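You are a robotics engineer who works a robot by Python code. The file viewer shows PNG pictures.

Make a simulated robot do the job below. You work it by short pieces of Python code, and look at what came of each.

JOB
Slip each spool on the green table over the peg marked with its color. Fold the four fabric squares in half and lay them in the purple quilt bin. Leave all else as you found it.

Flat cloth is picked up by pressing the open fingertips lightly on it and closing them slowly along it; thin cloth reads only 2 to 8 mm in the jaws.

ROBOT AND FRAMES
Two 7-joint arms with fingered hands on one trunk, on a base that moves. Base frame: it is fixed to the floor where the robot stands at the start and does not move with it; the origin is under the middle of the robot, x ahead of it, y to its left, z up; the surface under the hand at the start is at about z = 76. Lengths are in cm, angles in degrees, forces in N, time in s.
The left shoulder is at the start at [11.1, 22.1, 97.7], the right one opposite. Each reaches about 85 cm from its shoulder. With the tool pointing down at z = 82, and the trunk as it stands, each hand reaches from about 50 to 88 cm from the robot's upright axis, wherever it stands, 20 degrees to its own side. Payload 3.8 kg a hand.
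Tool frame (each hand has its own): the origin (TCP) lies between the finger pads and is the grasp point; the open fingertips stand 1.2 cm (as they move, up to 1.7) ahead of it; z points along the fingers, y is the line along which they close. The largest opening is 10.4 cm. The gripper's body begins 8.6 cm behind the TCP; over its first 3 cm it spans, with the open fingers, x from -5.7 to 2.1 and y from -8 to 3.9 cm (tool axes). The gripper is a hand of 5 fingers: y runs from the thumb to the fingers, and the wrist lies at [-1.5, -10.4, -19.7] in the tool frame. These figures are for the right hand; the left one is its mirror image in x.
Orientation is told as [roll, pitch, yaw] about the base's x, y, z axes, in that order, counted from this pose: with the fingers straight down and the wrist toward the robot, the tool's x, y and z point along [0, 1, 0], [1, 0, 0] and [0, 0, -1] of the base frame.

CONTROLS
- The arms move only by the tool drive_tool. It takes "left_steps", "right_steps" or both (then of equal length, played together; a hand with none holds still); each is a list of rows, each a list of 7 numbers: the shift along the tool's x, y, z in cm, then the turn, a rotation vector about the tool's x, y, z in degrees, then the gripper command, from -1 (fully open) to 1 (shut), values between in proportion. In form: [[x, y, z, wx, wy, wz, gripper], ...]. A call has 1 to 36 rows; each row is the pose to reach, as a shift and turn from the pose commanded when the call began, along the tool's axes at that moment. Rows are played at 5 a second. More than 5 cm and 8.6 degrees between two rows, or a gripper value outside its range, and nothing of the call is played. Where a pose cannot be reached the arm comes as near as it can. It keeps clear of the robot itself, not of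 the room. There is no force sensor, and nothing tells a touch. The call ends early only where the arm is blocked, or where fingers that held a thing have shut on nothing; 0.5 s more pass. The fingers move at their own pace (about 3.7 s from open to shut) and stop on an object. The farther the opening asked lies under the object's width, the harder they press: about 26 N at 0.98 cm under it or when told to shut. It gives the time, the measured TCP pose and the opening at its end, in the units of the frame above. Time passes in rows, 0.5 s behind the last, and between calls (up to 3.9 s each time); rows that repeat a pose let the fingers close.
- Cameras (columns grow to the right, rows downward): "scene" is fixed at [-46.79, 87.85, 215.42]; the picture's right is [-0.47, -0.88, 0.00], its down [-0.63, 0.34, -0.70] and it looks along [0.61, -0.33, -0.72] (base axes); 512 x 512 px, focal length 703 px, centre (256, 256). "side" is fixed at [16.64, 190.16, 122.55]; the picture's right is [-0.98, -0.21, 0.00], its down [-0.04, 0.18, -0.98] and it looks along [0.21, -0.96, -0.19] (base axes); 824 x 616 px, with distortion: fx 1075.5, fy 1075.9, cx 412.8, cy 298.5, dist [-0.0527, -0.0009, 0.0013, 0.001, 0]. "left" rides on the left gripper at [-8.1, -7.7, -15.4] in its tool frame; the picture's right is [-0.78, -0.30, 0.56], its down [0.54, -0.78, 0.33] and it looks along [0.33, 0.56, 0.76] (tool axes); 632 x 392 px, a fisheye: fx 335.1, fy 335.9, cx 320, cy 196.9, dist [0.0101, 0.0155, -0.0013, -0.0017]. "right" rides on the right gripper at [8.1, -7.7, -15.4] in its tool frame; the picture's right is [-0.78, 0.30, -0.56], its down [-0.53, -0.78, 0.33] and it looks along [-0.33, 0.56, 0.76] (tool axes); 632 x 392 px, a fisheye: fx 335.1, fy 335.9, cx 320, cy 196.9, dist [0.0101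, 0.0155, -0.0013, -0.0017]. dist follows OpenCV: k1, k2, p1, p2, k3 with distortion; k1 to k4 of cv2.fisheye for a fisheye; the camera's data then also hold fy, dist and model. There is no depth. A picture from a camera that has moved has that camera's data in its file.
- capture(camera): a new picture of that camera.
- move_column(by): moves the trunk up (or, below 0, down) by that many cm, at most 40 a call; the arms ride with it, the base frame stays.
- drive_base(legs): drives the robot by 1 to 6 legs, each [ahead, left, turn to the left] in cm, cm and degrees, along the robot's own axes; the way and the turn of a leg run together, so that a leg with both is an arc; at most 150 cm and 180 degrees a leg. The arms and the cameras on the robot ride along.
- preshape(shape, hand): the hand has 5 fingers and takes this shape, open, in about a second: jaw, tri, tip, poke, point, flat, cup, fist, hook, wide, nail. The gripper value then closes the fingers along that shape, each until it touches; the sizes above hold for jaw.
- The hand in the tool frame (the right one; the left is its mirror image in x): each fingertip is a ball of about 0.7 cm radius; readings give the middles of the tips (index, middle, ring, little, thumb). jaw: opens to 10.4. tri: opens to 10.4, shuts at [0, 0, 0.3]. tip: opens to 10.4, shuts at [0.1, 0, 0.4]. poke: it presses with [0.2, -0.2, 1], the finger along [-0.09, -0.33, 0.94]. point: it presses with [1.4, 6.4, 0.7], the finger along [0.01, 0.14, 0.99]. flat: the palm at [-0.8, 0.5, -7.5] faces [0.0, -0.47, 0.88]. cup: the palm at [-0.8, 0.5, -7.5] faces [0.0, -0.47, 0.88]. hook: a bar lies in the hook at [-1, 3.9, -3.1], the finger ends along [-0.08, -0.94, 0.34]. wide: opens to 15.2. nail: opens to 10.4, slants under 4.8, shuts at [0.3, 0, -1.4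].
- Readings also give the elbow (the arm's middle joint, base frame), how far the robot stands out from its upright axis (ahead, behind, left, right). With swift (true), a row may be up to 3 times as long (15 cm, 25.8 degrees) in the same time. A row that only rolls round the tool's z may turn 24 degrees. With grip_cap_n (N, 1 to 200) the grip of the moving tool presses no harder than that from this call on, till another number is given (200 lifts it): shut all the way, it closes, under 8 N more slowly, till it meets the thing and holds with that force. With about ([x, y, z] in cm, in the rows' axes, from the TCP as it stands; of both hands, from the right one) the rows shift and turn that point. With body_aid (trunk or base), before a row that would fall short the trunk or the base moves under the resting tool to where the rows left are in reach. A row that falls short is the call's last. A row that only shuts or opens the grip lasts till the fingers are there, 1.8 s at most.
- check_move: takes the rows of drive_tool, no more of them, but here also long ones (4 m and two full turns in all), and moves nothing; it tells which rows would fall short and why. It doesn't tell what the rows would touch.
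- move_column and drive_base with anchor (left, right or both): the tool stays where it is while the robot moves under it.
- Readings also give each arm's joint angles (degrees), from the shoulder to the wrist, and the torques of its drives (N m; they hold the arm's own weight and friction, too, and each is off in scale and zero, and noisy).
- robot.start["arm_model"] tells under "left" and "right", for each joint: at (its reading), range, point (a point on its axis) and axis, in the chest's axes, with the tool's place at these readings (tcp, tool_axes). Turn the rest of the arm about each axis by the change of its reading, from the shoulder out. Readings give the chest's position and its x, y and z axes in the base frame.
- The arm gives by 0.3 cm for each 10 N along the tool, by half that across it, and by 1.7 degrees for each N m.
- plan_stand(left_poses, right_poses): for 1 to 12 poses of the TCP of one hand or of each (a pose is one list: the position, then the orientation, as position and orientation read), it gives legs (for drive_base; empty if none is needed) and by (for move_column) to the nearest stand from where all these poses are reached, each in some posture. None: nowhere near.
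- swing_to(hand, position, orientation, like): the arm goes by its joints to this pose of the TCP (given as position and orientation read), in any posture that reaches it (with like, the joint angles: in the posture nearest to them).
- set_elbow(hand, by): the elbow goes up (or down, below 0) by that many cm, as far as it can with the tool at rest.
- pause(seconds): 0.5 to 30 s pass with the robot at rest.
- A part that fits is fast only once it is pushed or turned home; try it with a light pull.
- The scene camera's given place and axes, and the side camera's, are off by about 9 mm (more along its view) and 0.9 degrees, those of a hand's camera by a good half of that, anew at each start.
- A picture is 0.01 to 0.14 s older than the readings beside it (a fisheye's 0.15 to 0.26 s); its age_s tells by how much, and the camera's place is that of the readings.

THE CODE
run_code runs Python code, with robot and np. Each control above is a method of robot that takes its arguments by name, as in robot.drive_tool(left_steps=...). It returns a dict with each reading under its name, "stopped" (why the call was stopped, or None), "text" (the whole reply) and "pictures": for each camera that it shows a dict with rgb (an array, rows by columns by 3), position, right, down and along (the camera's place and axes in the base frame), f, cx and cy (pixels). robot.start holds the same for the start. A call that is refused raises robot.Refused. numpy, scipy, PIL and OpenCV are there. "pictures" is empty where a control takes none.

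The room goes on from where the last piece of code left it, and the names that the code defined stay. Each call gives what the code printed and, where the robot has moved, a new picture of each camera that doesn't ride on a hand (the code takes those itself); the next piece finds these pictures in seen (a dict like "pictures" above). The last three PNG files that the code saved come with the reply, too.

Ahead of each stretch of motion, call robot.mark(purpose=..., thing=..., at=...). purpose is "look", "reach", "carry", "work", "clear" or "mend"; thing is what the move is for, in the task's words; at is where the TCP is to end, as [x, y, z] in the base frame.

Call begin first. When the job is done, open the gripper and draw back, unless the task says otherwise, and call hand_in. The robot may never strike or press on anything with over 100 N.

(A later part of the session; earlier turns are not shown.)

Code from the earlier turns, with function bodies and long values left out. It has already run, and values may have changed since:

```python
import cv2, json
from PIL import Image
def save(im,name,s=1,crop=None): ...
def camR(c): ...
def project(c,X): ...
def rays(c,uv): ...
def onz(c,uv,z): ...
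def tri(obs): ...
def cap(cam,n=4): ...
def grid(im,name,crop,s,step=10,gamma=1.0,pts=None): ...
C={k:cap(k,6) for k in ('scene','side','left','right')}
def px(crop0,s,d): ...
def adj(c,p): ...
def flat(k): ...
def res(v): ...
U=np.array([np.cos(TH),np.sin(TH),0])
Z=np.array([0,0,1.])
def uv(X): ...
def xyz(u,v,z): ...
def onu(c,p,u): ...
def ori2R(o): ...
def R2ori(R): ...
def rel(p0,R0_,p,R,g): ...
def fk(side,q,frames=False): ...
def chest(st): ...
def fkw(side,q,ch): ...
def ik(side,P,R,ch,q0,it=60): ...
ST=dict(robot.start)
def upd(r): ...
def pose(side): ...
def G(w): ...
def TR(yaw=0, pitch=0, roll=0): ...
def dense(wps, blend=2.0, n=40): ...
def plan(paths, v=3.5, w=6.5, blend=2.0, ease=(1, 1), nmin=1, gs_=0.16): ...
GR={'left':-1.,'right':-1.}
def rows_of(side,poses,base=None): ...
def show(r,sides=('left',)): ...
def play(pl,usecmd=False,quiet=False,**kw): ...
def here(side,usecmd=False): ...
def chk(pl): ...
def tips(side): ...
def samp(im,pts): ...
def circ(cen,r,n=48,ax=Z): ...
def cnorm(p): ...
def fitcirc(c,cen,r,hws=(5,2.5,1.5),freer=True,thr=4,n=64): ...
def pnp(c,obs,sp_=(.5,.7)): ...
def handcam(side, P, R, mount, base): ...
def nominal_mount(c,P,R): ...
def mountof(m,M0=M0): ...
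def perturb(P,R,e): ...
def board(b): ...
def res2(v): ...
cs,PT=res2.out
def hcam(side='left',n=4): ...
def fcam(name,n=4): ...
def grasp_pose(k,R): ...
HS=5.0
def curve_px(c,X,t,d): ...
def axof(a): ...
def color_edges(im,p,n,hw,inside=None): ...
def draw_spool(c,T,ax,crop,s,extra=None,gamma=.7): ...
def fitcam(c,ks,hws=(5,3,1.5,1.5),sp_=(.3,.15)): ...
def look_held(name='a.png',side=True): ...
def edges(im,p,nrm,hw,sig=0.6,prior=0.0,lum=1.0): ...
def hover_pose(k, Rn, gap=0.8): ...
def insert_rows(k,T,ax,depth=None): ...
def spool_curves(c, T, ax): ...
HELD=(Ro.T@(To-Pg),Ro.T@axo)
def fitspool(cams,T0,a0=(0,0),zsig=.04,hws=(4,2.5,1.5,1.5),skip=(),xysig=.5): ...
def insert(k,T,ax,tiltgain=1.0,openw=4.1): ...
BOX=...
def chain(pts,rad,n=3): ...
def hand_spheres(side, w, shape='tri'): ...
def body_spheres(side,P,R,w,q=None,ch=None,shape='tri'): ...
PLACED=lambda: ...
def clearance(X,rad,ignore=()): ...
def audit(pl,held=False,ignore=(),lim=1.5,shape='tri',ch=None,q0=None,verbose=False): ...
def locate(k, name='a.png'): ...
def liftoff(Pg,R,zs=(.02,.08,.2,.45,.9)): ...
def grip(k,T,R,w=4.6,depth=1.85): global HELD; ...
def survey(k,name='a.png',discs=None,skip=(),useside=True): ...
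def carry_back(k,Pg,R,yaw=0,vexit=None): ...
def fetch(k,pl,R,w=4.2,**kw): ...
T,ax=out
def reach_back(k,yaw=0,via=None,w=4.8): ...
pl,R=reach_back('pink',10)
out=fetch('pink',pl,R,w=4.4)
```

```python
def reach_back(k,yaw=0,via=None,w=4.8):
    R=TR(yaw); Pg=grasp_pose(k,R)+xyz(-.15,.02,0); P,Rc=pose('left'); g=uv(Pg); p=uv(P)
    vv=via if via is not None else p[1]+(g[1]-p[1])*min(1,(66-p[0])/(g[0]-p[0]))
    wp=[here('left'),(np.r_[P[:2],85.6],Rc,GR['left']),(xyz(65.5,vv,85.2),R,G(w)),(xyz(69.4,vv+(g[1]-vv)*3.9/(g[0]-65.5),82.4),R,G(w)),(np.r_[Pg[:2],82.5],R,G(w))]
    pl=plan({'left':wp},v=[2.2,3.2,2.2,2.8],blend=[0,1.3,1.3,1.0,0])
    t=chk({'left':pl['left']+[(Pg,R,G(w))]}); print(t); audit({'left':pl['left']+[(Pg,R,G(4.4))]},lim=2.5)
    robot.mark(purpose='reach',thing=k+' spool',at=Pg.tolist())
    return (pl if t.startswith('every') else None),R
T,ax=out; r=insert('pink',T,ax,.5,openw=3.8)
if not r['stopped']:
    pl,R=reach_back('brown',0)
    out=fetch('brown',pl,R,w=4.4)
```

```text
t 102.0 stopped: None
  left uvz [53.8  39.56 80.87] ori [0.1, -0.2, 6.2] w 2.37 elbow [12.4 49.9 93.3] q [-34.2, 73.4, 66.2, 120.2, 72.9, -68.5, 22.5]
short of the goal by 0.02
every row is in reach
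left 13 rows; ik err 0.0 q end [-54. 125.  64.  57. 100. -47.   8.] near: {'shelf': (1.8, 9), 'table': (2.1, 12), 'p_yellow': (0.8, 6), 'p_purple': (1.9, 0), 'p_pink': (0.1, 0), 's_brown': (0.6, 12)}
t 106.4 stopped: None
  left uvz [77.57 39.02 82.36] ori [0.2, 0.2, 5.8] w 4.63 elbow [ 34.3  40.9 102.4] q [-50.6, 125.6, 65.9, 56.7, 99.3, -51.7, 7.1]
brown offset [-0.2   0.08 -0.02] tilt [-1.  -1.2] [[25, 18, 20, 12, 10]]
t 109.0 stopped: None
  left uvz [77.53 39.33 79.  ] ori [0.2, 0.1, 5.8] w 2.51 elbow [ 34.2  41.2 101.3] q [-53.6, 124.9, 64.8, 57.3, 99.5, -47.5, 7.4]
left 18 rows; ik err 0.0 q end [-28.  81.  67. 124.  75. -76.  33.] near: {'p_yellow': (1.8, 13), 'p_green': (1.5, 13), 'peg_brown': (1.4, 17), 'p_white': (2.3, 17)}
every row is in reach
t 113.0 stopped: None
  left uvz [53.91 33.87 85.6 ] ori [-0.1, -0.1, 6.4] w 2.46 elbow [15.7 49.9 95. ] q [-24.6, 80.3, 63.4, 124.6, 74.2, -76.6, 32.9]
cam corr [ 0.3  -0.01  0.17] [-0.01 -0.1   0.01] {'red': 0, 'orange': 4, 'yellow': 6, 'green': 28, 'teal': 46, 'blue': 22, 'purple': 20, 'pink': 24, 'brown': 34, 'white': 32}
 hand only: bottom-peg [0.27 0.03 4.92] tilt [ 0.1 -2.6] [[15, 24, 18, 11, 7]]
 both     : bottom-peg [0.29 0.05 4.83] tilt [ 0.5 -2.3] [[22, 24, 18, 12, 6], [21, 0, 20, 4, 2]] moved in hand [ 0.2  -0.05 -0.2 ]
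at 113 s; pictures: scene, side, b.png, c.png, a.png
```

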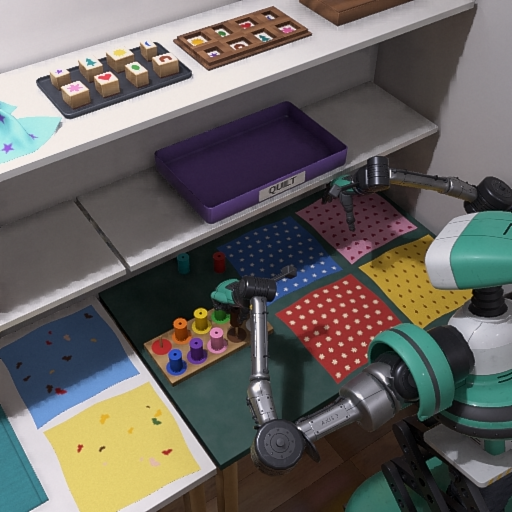

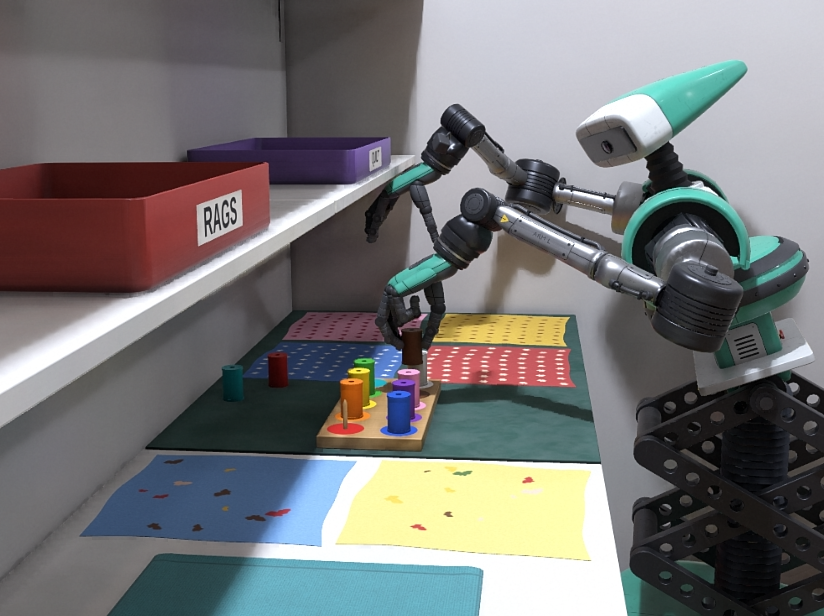

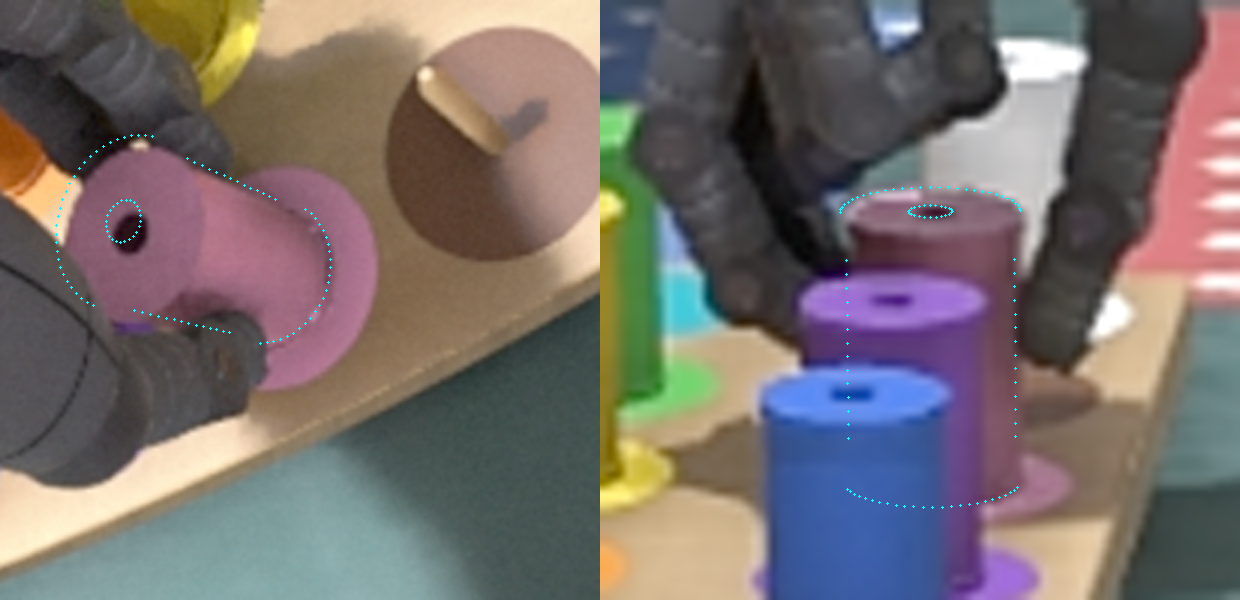

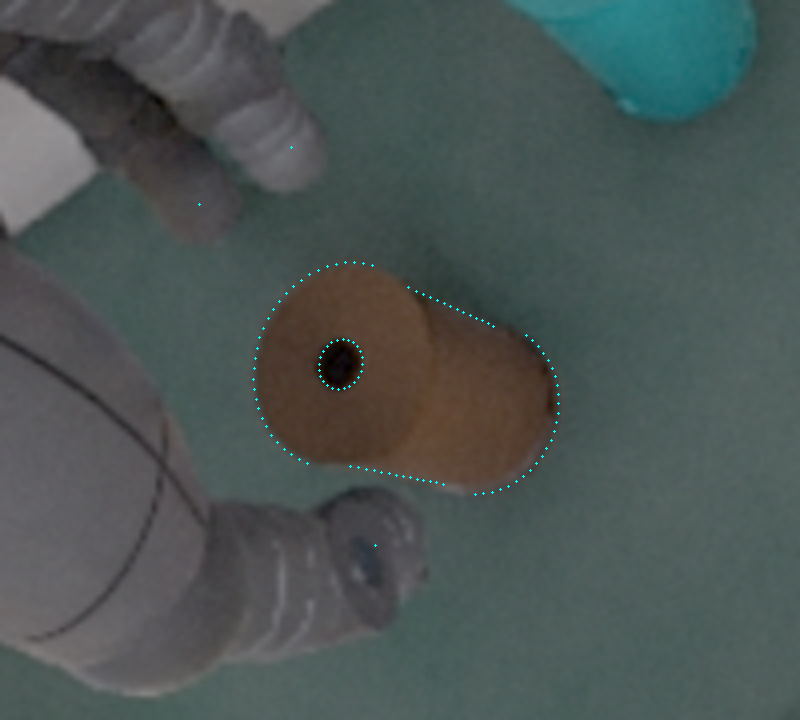

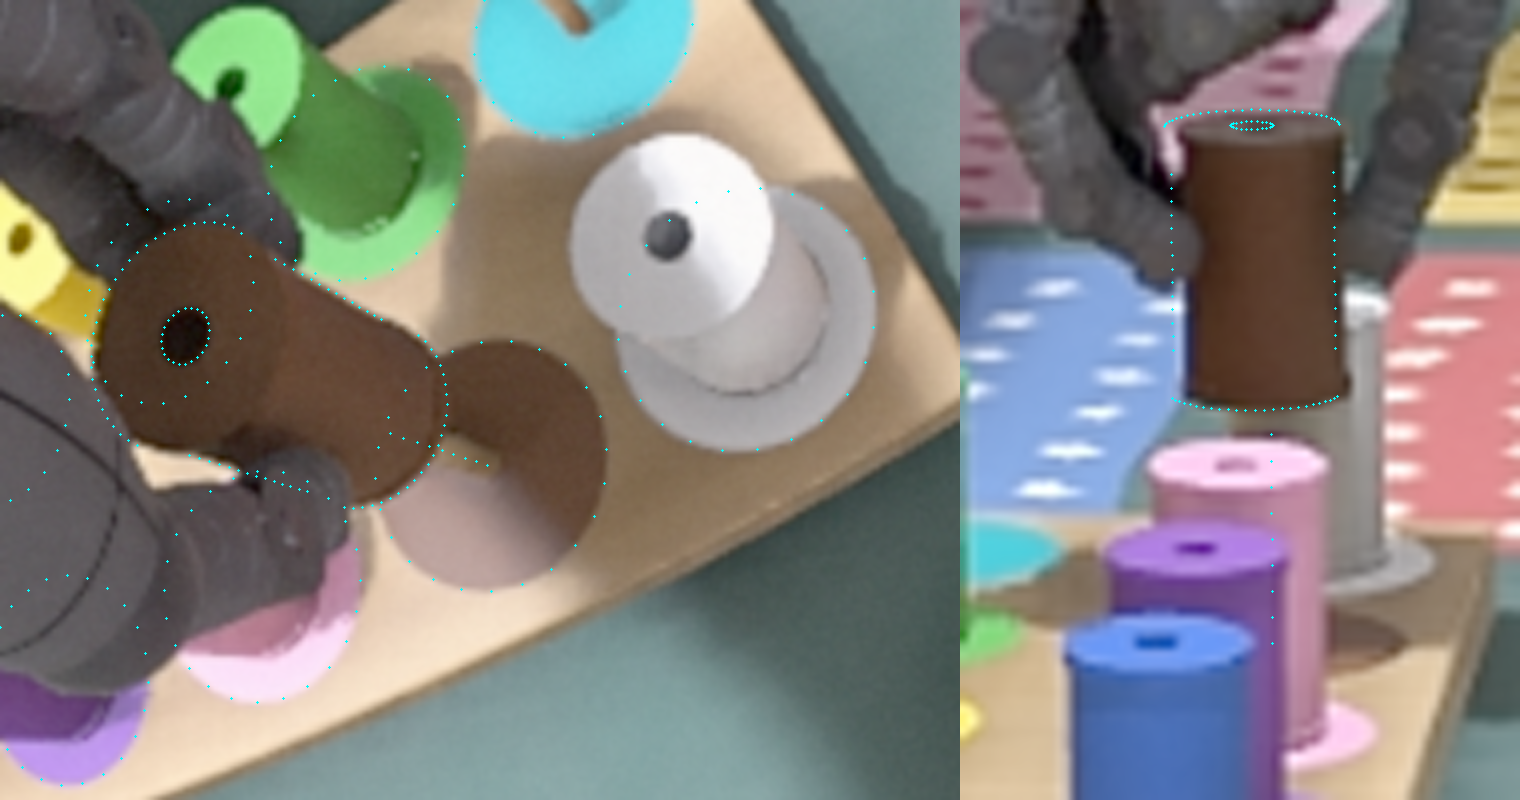

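```python
s=fcam('side',8); sc=fcam('scene',8)
a=np.vstack([grid(C['side2']['rgb'],None,(305,395,450,455),8,step=0),grid(s['rgb'],None,(305,395,450,455),8,step=0)]); Image.fromarray(a).save('a.png')
def shift(a,b,crop):
    x0,y0,x1,y1=crop; A=a[y0:y1,x0:x1].mean(-1).astype(np.float32); B=b[y0:y1,x0:x1].mean(-1).astype(np.float32)
    w=np.eye(2,3,dtype=np.float32); _,w=cv2.findTransformECC(A,B,w,cv2.MOTION_TRANSLATION,(3,100,1e-5),None,3); return w[:,2].round(2)
print('side left corner',shift(C['side2']['rgb'],s['rgb'],(310,425,335,452)),'right corner',shift(C['side2']['rgb'],s['rgb'],(417,428,432,453)),'far right',shift(C['side2']['rgb'],s['rgb'],(432,376,448,392)))
print('scene',shift(C['scene2']['rgb'],sc['rgb'],(140,338,156,356)),shift(C['scene2']['rgb'],sc['rgb'],(163,376,183,390)))
```

```text
side left corner [-0.07  0.06] right corner [-0.01  0.11] far right [-1.16 -0.08]
scene [-0.02  0.  ] [-0.05 -0.02]
at 113 s; pictures: a.png
```

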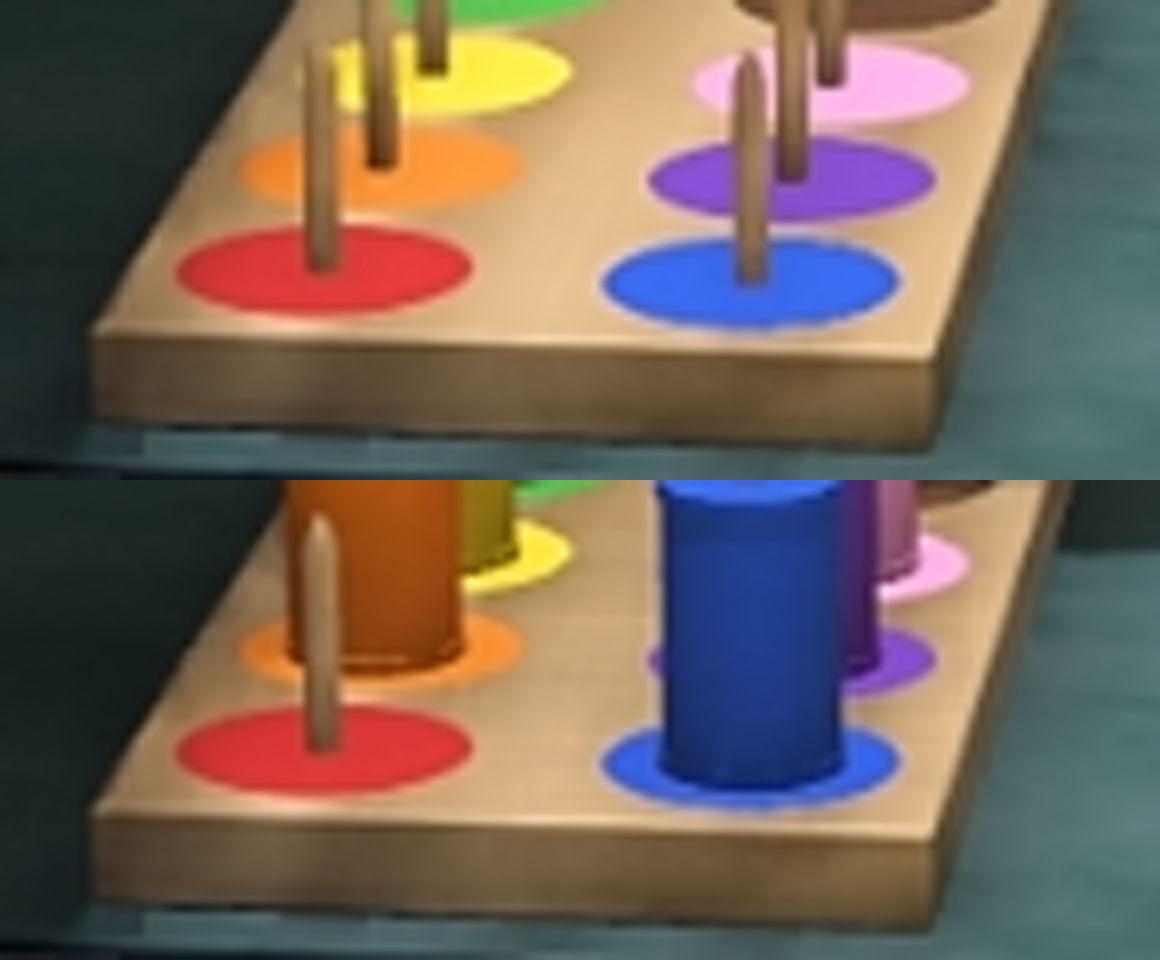

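```python
c=hcam(n=6); ca,v,q=fitcam(c,['teal','brown','white','green','pink','purple','blue'],hws=(5,3,2,1.5,1.2),sp_=(.3,.1)); print(uv(v[:3]).round(2),v[3:].round(2),q)
T,ax=out
for cams_,T0 in (([s,sc],T-U*.15),([ca,s],T-U*.15),([ca],T-U*.15+[0,0,.2])):
    T1,ax1,q=fitspool(cams_,T0,uv(ax)[:2],zsig=.5,hws=(2.5,2.5,2,1.5)); print('bottom-peg',uv(T1-HS*ax1-PT['d_brown']).round(2),'tilt',np.degrees(uv(ax1))[:2].round(1),q)
```

```text
[ 0.32 -0.01  0.18] [-0.02 -0.06  0.01] {'teal': 45, 'brown': 36, 'white': 31, 'green': 29, 'pink': 20, 'purple': 21, 'blue': 22}
bottom-peg [ 0.13 -0.1   4.78] tilt [ 0.2 -3.3] [[30, 0, 25, 11, 9], [19, 0, 24, 4, 14]]
bottom-peg [0.3  0.05 4.82] tilt [ 0.7 -2.2] [[19, 24, 19, 12, 6], [23, 0, 19, 3, 2]]
bottom-peg [0.33 0.07 4.76] tilt [ 0.8 -2. ] [[21, 24, 18, 11, 7]]
at 113 s; pictures: none, as the robot has not moved
```

```python
ax=axof(np.radians([.5,-2.6])); T=PT['d_brown']+xyz(.21,-.03,4.8)+HS*ax
r=insert('brown',T,ax,.8,openw=3.8)
if not r['stopped']:
    pl,R=reach_back('red',0)
    ARMC=xyz(.15,.05,0)
    out=fetch('red',pl,R,w=4.4,vexit=41)
```

```text
t 115.2 stopped: None
  left uvz [53.71 34.04 80.84] ori [-1.9, -0.4, 6.4] w 2.34 elbow [14.  49.9 93.8] q [-30.9, 76.5, 61.4, 126.1, 70.3, -68.9, 33.1]
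short of the goal by -0.0
every row is in reach
left 14 rows; ik err 0.0 q end [-49. 132.  60.  74.  85. -48.  38.] near: {'shelf': (1.4, 12), 'table': (2.1, 13), 's_red': (0.6, 13), 'p_green': (1.7, 0), 'peg_teal': (2.4, 7), 'p_pink': (1.6, 0), 'p_brown': (-0.0, 1)}
t 119.7 stopped: None
  left uvz [76.66 24.24 82.5 ] ori [-0.1, 0.0, 5.9] w 4.61 elbow [ 35.8  38.4 104.8] q [-46.3, 132.5, 61.8, 73.7, 87.2, -52.0, 35.4]
red offset [ 0.11 -0.01 -0.01] tilt [-0.6 -1.1] [[29, 17, 24, 8, 14]]
t 122.8 stopped: None
  left uvz [76.91 24.5  78.94] ori [-0.1, -0.2, 5.9] w 2.62 elbow [ 36.2  38.3 103.6] q [-49.3, 132.6, 60.1, 73.4, 85.5, -47.7, 37.1]
left 21 rows; ik err 0.0 q end [-30.  89.  64.  86.  88. -66.   0.] near: {'peg_red': (1.4, 20), 'p_orange': (1.5, 17), 'p_yellow': (2.4, 14)}
every row is in reach
t 127.3 stopped: None
  left uvz [61.08 51.12 85.54] ori [-0.2, 0.1, 5.8] w 2.41 elbow [18.7 49.7 97.8] q [-27.8, 88.4, 62.4, 85.5, 88.2, -66.5, -0.3]
cam corr [ 0.28 -0.25  0.41] [-0.09 -0.08 -0.12] {'red': 38, 'orange': 32, 'yellow': 33, 'green': 35, 'teal': 21, 'blue': 19, 'purple': 27, 'pink': 31, 'brown': 17, 'white': 0}
 hand only: bottom-peg [ 0.06 -0.02  5.13] tilt [ 0.5 -2. ] [[15, 24, 12, 14, 6]]
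 both     : bottom-peg [ 0.01 -0.06  5.25] tilt [ 0.2 -2.3] [[12, 24, 12, 14, 3], [8, 0, 1, 9, 6]] moved in hand [-0.08 -0.02  0.05]
at 127 s; pictures: scene, side, b.png, c.png, a.png
```

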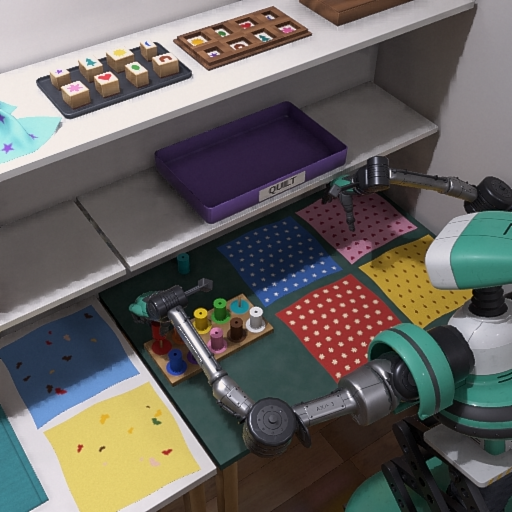

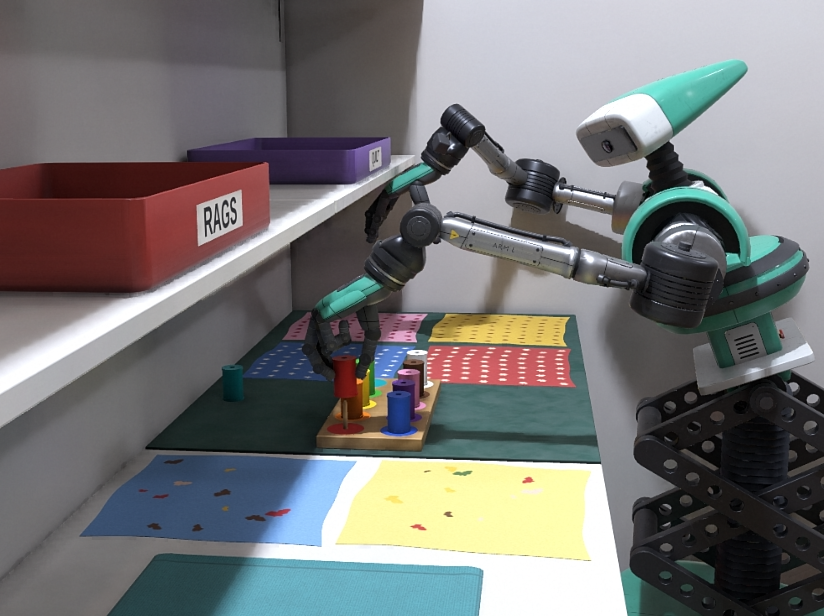

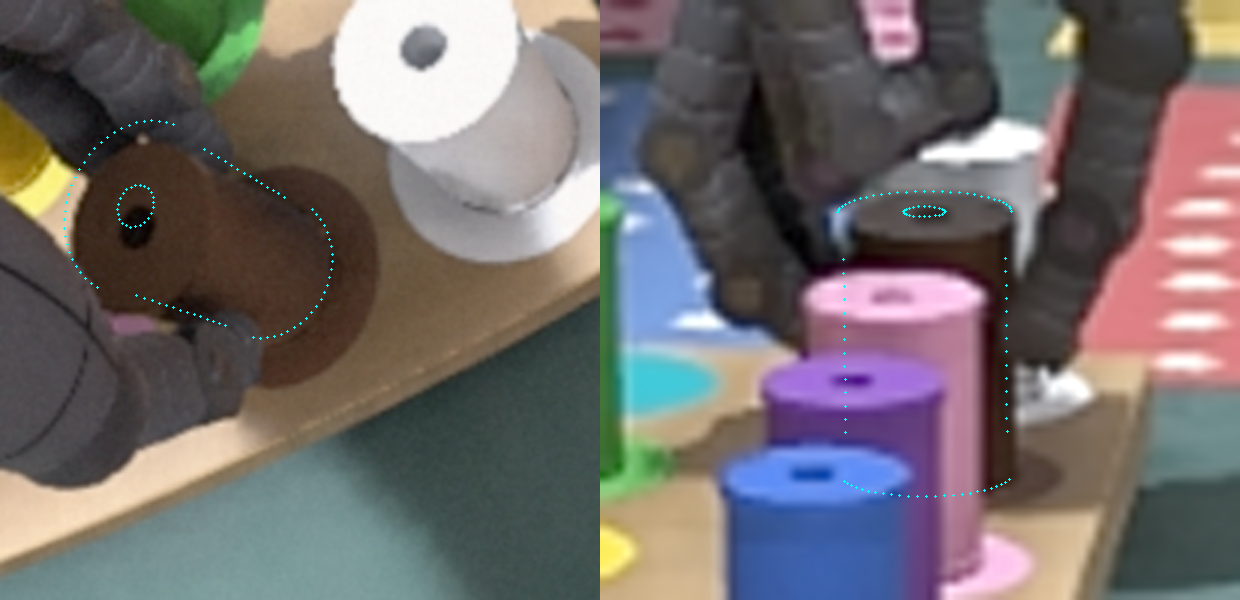

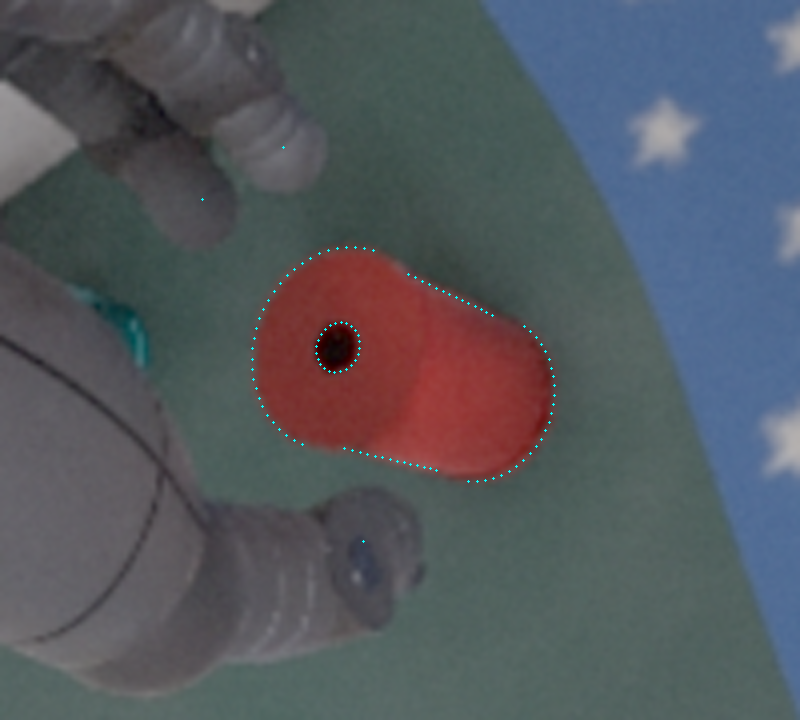

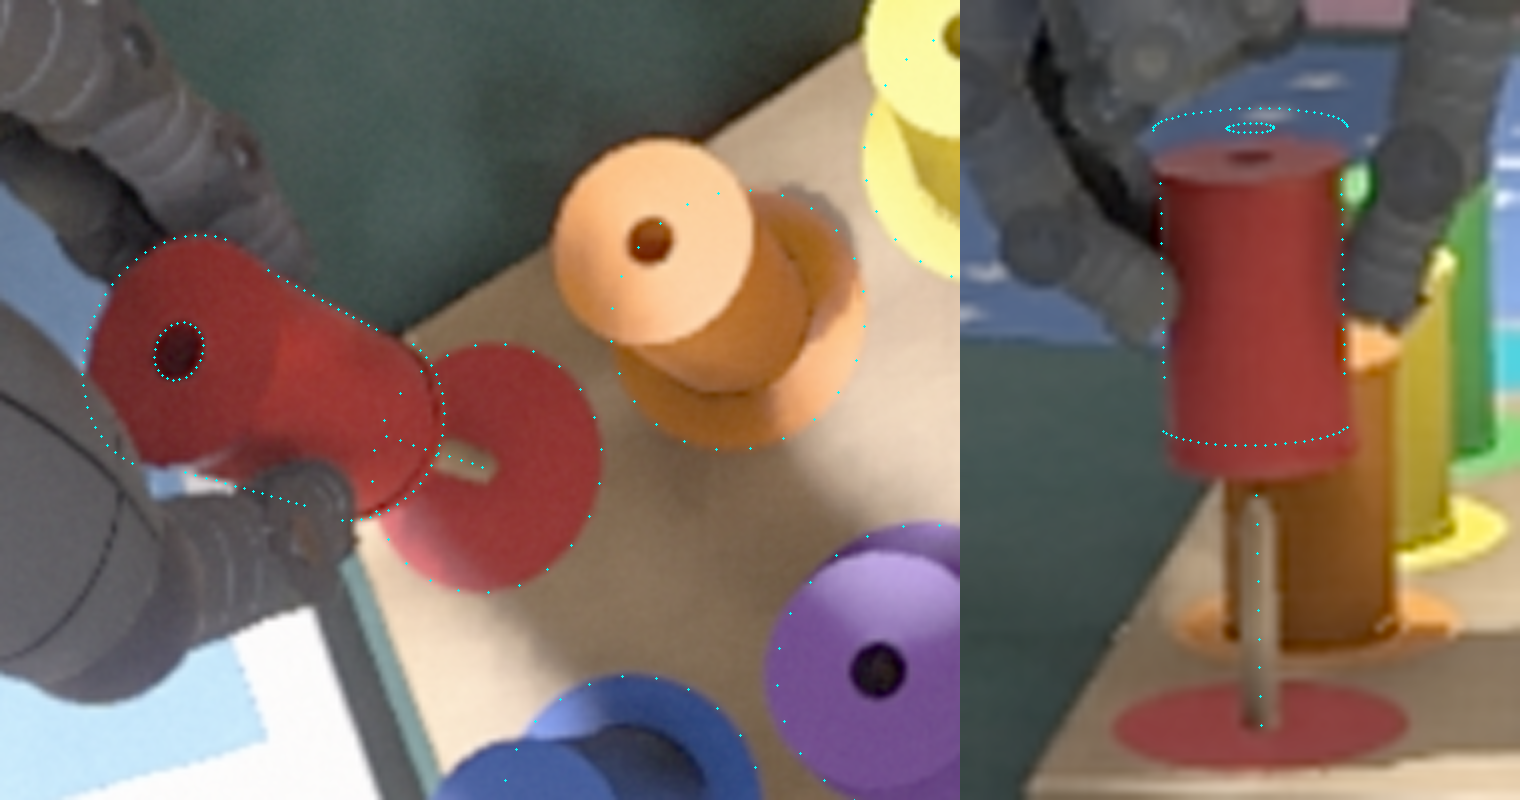

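```python
def survey2(k,name='a.png'):
    c=hcam(); P,R=pose('left'); T0=P+R@HELD[0]; a0=uv(R@HELD[1]); a0=a0[:2]/a0[2]
    T1,ax1,q1=fitspool([c],T0,a0,zsig=.05,hws=(5,3,1.5,1.5)); print(' in hand + arm: bottom-peg',uv(T1-HS*ax1-PT['d_'+k]).round(2),'tilt',np.degrees(uv(ax1))[:2].round(1),q1)
    s=fcam('side',6); sc=fcam('scene',6)
    T,ax,q=fitspool([s,sc],T1,uv(ax1)[:2],zsig=.3,xysig=.25,hws=(2.5,2.5,2,1.5)); print(' fixed cameras: bottom-peg',uv(T-HS*ax-PT['d_'+k]).round(2),'tilt',np.degrees(uv(ax))[:2].round(1),q)
    pg=[PT['d_'+k]+[0,0,h] for h in np.linspace(0,4,9)]; ps=project(s,T)[0].astype(int); p2=project(sc,T)[0].astype(int)
    Image.fromarray(np.hstack([draw_spool(c,T1,ax1,(270,180,450,380),4,pg),draw_spool(s,T,ax,(ps[0]-25,ps[1]-15,ps[0]+25,ps[1]+85),8,pg),draw_spool(sc,T,ax,(p2[0]-14,p2[1]-12,p2[0]+14,p2[1]+38),16,pg)])).save(name)
    return (T1,ax1),(T,ax)
o1,o2=survey2('red')
```

```text
in hand + arm: bottom-peg [-0.26  0.27  4.72] tilt [ 0.6 -2. ] [[16, 24, 11, 14, 8]]
 fixed cameras: bottom-peg [-0.16  0.15  4.78] tilt [ 1.7 -0.4] [[31, 0, 24, 11, 11], [8, 0, 20, 2, 10]]
at 127 s; pictures: a.png
```

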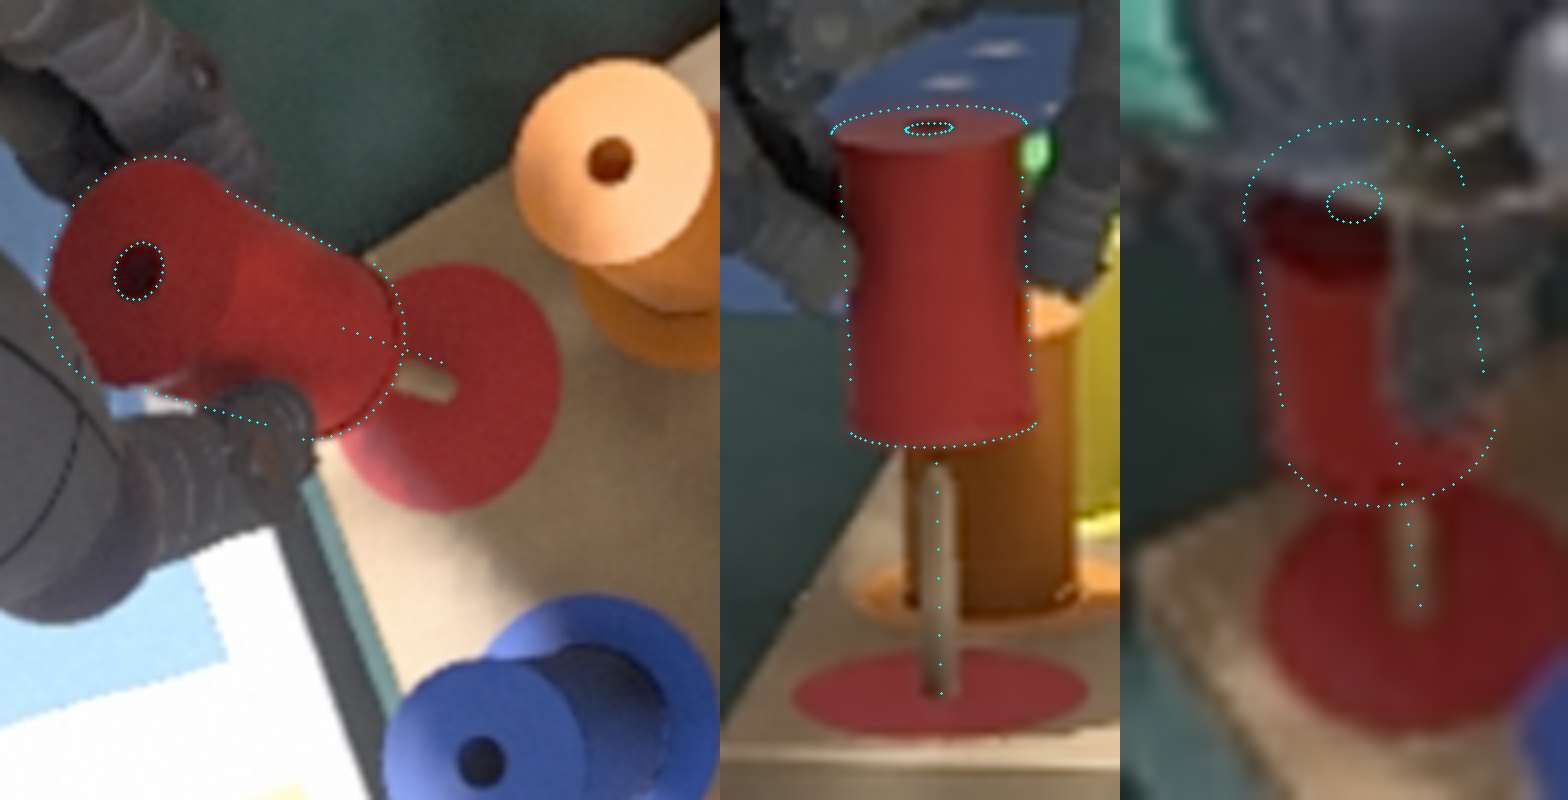

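```python
ax=axof(np.radians([1.0,-1.3])); T=PT['d_red']+xyz(-.15,.18,4.76)+HS*ax
r=insert('red',T,ax,.7,openw=3.9)
def hand_spheres(side,w,shape='tri'):
    h=w/2+.65; S=[]; k=min(1,w/10.4)
    xs=[-.9,.9] if shape=='tri' else [-.6,1.1,2.8,4.3]
    pip=np.interp(w,[0,2.5,5.3,10.4],[4.0,4.4,5.0,5.3]); dip=np.interp(w,[0,2.5,5.3,10.4],[2.3,3.4,4.3,6.3])
    for x in xs:
        dz=-1.7 if x>4 else 0
        S+=chain([(x,h,.4+dz),(x,dip,-.7-k+dz),(x,pip,-3.1-k+dz*.5),(x,2.7,-7.6)],[.65,.72,.78,.85])
    if shape=='tri':
        for x,dz in ((2.5,0),(3.65,-.6)): S+=chain([(x,-.7,-5.6+dz),(x,-.2,-3.5+dz),(x,2.2,-2.9+dz),(x+.3,2.4,-7.6)],[.6,.65,.7,.8])
    S+=chain([(0,-h,.3),(0,-h-1.0*(1-k),-1.3),(-.4,-np.interp(w,[0,2.5,10.4],[3.2,3.9,4.9]),-4.5),(-.8,-3.8,-8.5)],[.75,.8,1.0,1.6])
    for x in (-1,1.5,4): S+=chain([(x,2.0,-8.4),(x*.7+.45,-3.5,-11.8)],[1.5,1.9])
    S+=[(1.5,-5.3,-13.2,3.6),(1.5,-7,-15.5,4.0)]+[(1.5+x,-10.4,-19.7,2.9) for x in(-2.3,0,2.3)]+[(-8.4,-8.3,-16.3,2.2),(-5,-8,-16.5,1.)]
    S=np.array(S,float)
    if side=='right': S[:,0]*=-1
    return S
R=TR(28,10); Pg=PT['s_teal']+[0,0,-2.2]-R@np.array([-.1,0,.35]); P,Rc=pose('left')
wp=[here('left'),(np.r_[P[:2],85.6],Rc,GR['left']),(xyz(66,46,85.0),TR(6,4),G(4.5)),(xyz(70,42.5,82.8),TR(13,8),G(4.5)),(np.r_[Pg[:2],82.7],R,G(4.5))]
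pl=plan({'left':wp},v=[2.2,3,2.4,2.6],blend=[0,1.3,1.3,1.0,0]); pl['left'].insert(-1,tuple([pl['left'][-1][0]*.85+pl['left'][-2][0]*.15,R,G(4.5)]))
print(chk({'left':pl['left']+[(Pg,R,G(4.3))]})); audit({'left':pl['left']+[(Pg,R,G(4.3))]},lim=3)
```

```text
t 129.4 stopped: None
  left uvz [61.28 51.02 80.8 ] ori [-0.8, -0.7, 5.8] w 2.44 elbow [18.  49.8 96.8] q [-30.1, 86.4, 57.8, 87.0, 88.2, -58.7, -0.2]
short of the goal by -0.03
every row is in reach
left 16 rows; ik err 0.0 q end [-51. 138.  55.  63.  68. -51.  69.] near: {'shelf': (2.5, 14), 'table': (1.6, 15), 'back': (0.7, 14), 'board': (2.7, 0), 'p_red': (0.1, 0), 'p_orange': (1.0, 4), 's_teal': (0.4, 15), 'p_blue': (1.4, 0)}
at 131 s; pictures: scene, side, b.png
```

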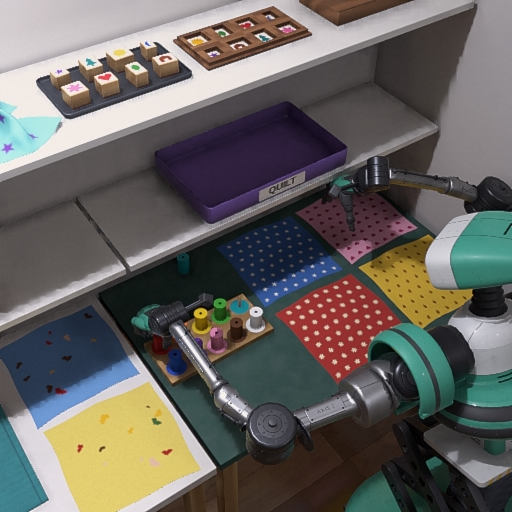

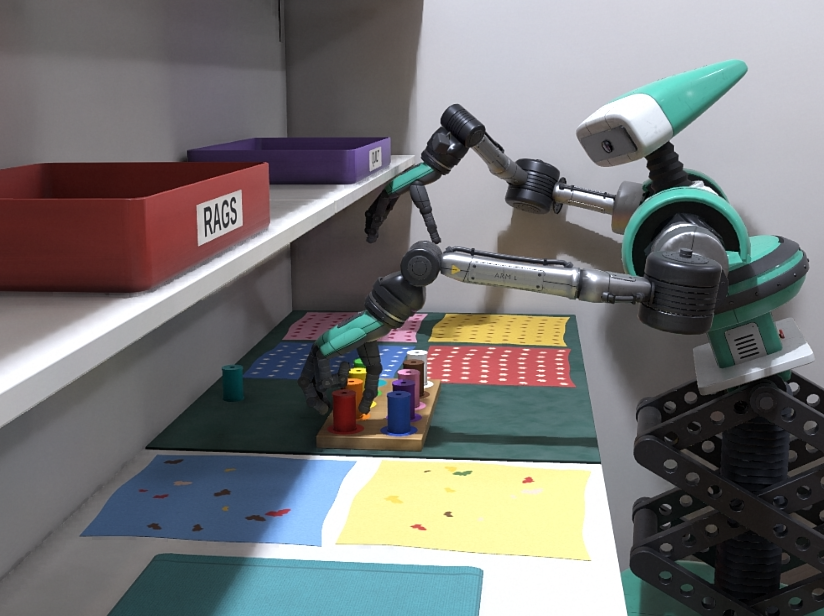

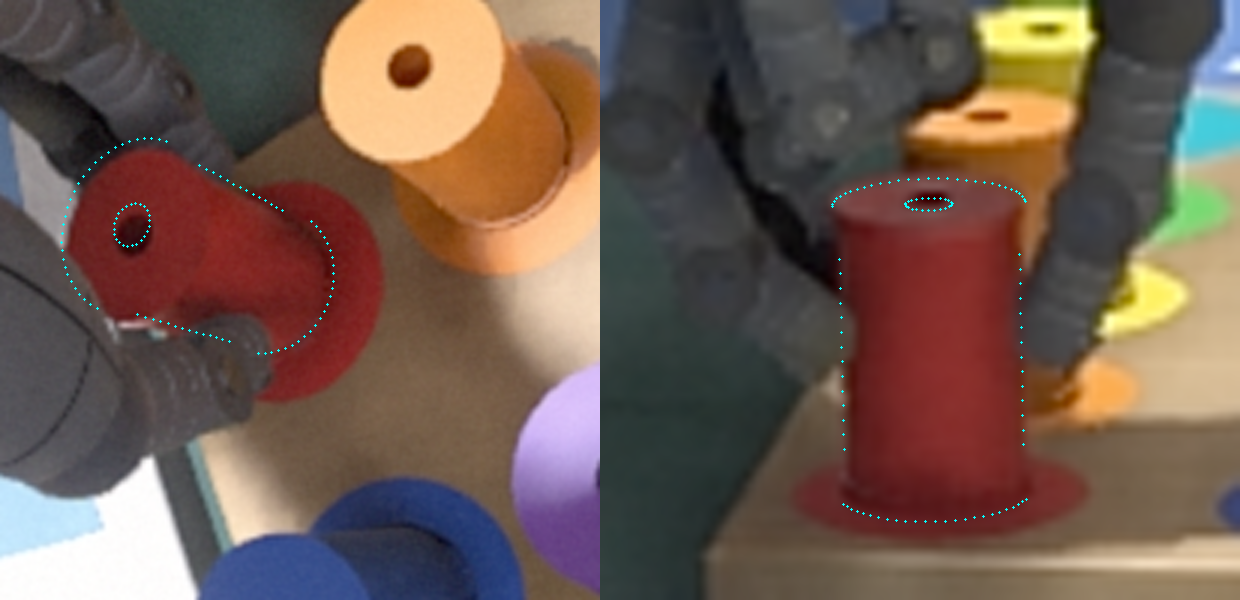

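```python
robot.mark(purpose='reach',thing='teal spool',at=Pg.tolist()); r=play(pl); T,ax,q=locate('teal')
s=fcam('side'); ps=project(s,T)[0].astype(int); grid(s['rgb'],'b.png',(ps[0]-60,ps[1]-70,ps[0]+70,ps[1]+45),7,gamma=.55,pts=project(s,tips('left')))
```

```text
t 134.2 stopped: None
  left uvz [81.88 32.62 82.8 ] ori [-0.3, -9.7, 33.9] w 4.45 elbow [ 37.5  36.4 103.8] q [-49.9, 137.0, 60.5, 62.4, 68.6, -55.1, 64.3]
teal offset [-0.11  0.07 -0.01] tilt [ 0.1 -1.1] [[30, 17, 19, 13, 5]]
at 134 s; pictures: scene, side, a.png, b.png
```

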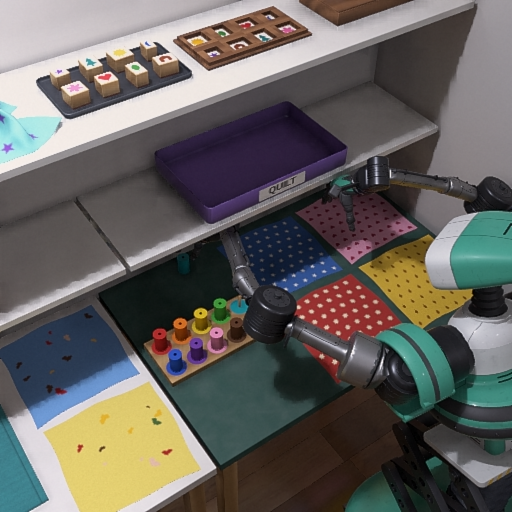

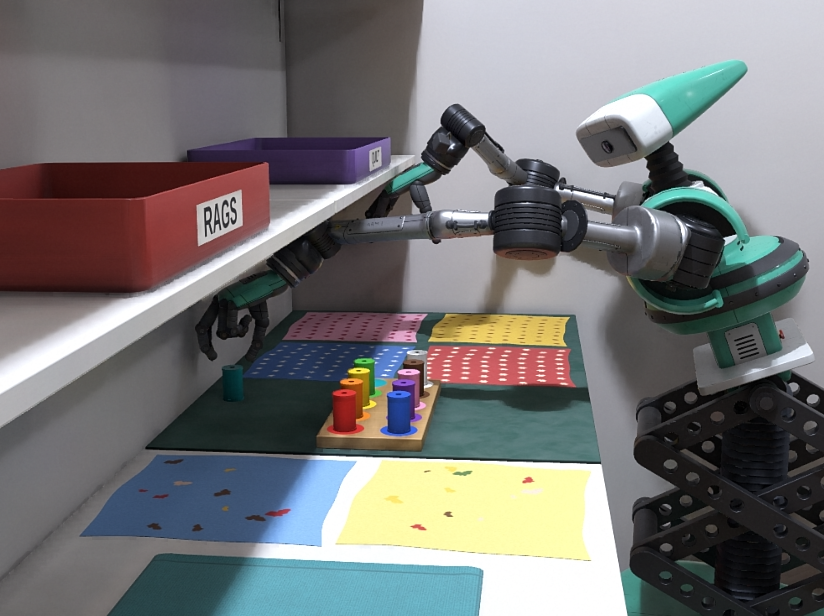

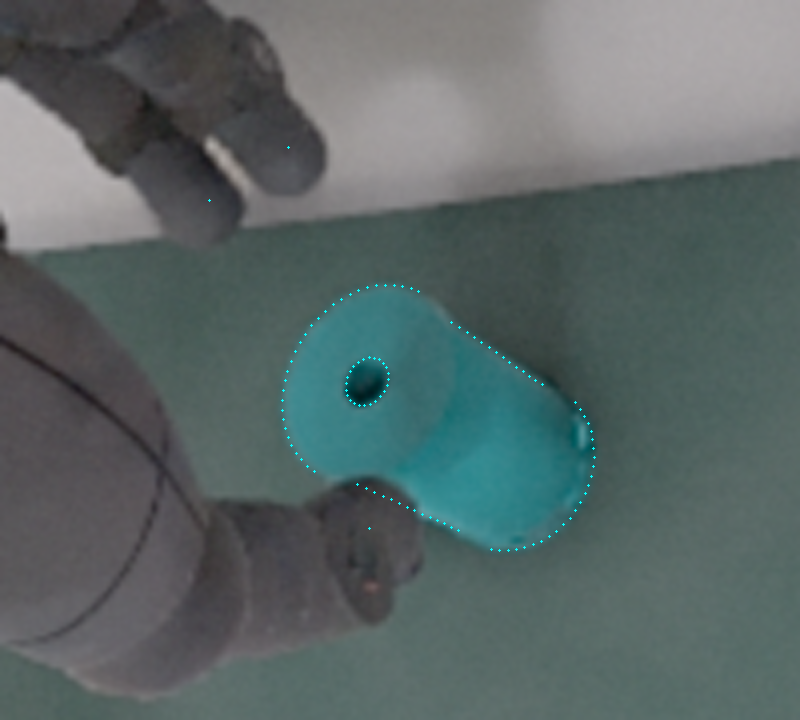

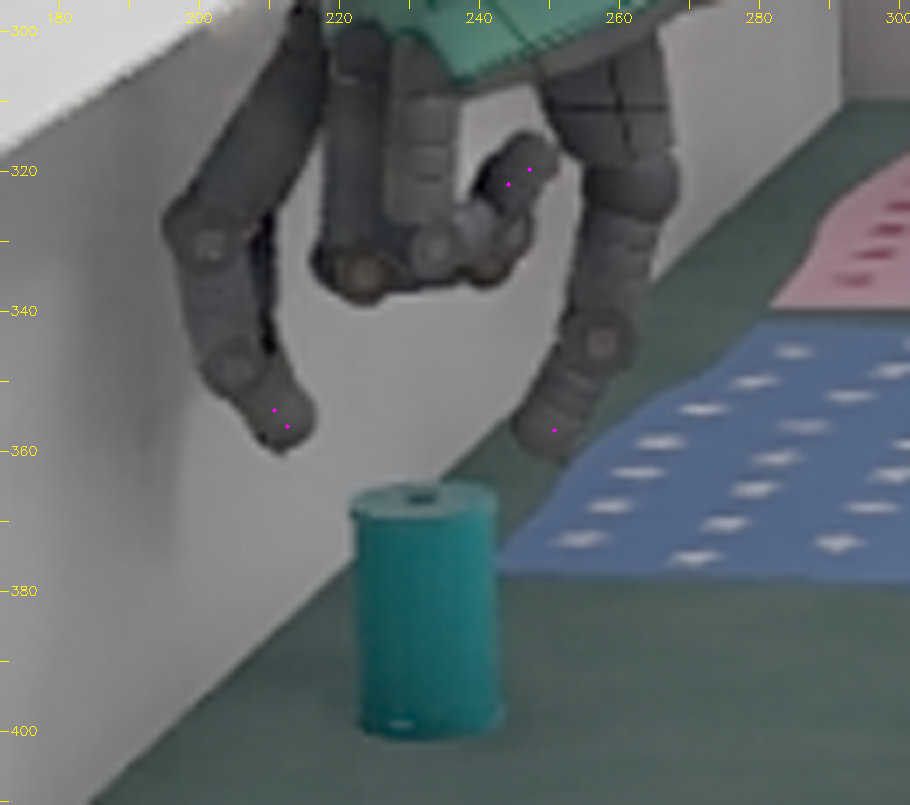

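```python
R=TR(28,10); Pg=T+[0,0,-2.15]-R@np.array([-.1,-.03,.35])
pl=plan({'left':[here('left'),(Pg,R,G(4.3))]},v=1.5); pl['left']+=[(Pg,R,1.0)]
r=play(pl,grip_cap_n=16); HELD=(R.T@(T-Pg),R.T@Z)
ARMC=xyz(.1,-.05,0); Ph,Rh=hover_pose('teal',TR(0,10)); lo=liftoff(Pg,R)
wp=[lo[-1],(xyz(69,29.5,82.2),TR(10,10),1.),(xyz(65,28.6,86.6),TR(3,10),1.),(Ph+[0,0,1.0]+U*.6,Rh,1.),(Ph,Rh,1.)]
pl=plan({'left':wp},v=[2.8,2.4,2,1.0],blend=[0,2,1.5,.5,0]); pl['left']=lo+pl['left']
audit(pl,held=True,ignore=('s_teal','table'),lim=2.5); t=chk(pl); print(t)
robot.mark(purpose='carry',thing='teal spool',at=(Ph-[0,0,4.8]).tolist())
if 2.1<ST['left_grip_width']<2.8:
    r=play(pl,usecmd=True)
    if not r['stopped']: out=survey('teal'); o1,o2=survey2('teal','b.png')
```

```text
t 136.8 stopped: None
  left uvz [81.78 32.72 78.98] ori [0.0, -10.2, 34.3] w 2.56 elbow [ 37.8  36.4 102.6] q [-52.7, 137.0, 58.5, 63.3, 65.4, -52.2, 69.5]
left 17 rows; ik err 0.0 q end [-29.  94.  59. 121.  64. -62.  48.] near: {'back': (1.1, 0), 'p_green': (2.4, 16), 'peg_teal': (1.4, 16)}
every row is in reach
t 140.7 stopped: None
  left uvz [61.08 28.26 85.49] ori [0.1, -10.2, 6.1] w 2.53 elbow [20.9 49.1 99.5] q [-29.0, 94.3, 58.4, 121.8, 62.9, -61.5, 49.0]
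cam corr [ 0.19 -0.04  0.13] [ 0.08  0.01 -0.28] {'red': 9, 'orange': 21, 'yellow': 20, 'green': 27, 'teal': 41, 'blue': 0, 'purple': 0, 'pink': 0, 'brown': 2, 'white': 10}
 hand only: bottom-peg [0.16 0.03 4.77] tilt [-2.  -0.2] [[19, 22, 20, 13, 6]]
 both     : bottom-peg [0.17 0.05 4.74] tilt [-1.9 -0.1] [[21, 21, 22, 12, 6], [29, 0, 20, 11, 9]] moved in hand [-0.05  0.13 -0.09]
 in hand + arm: bottom-peg [-0.06  0.11  4.63] tilt [-2.1 -0.1] [[20, 22, 22, 13, 4]]
 fixed cameras: bottom-peg [ 0.18 -0.01  4.74] tilt [-2.   0.2] [[27, 0, 18, 11, 10], [12, 0, 18, 3, 13]]
at 141 s; pictures: scene, side, a.png, b.png
```

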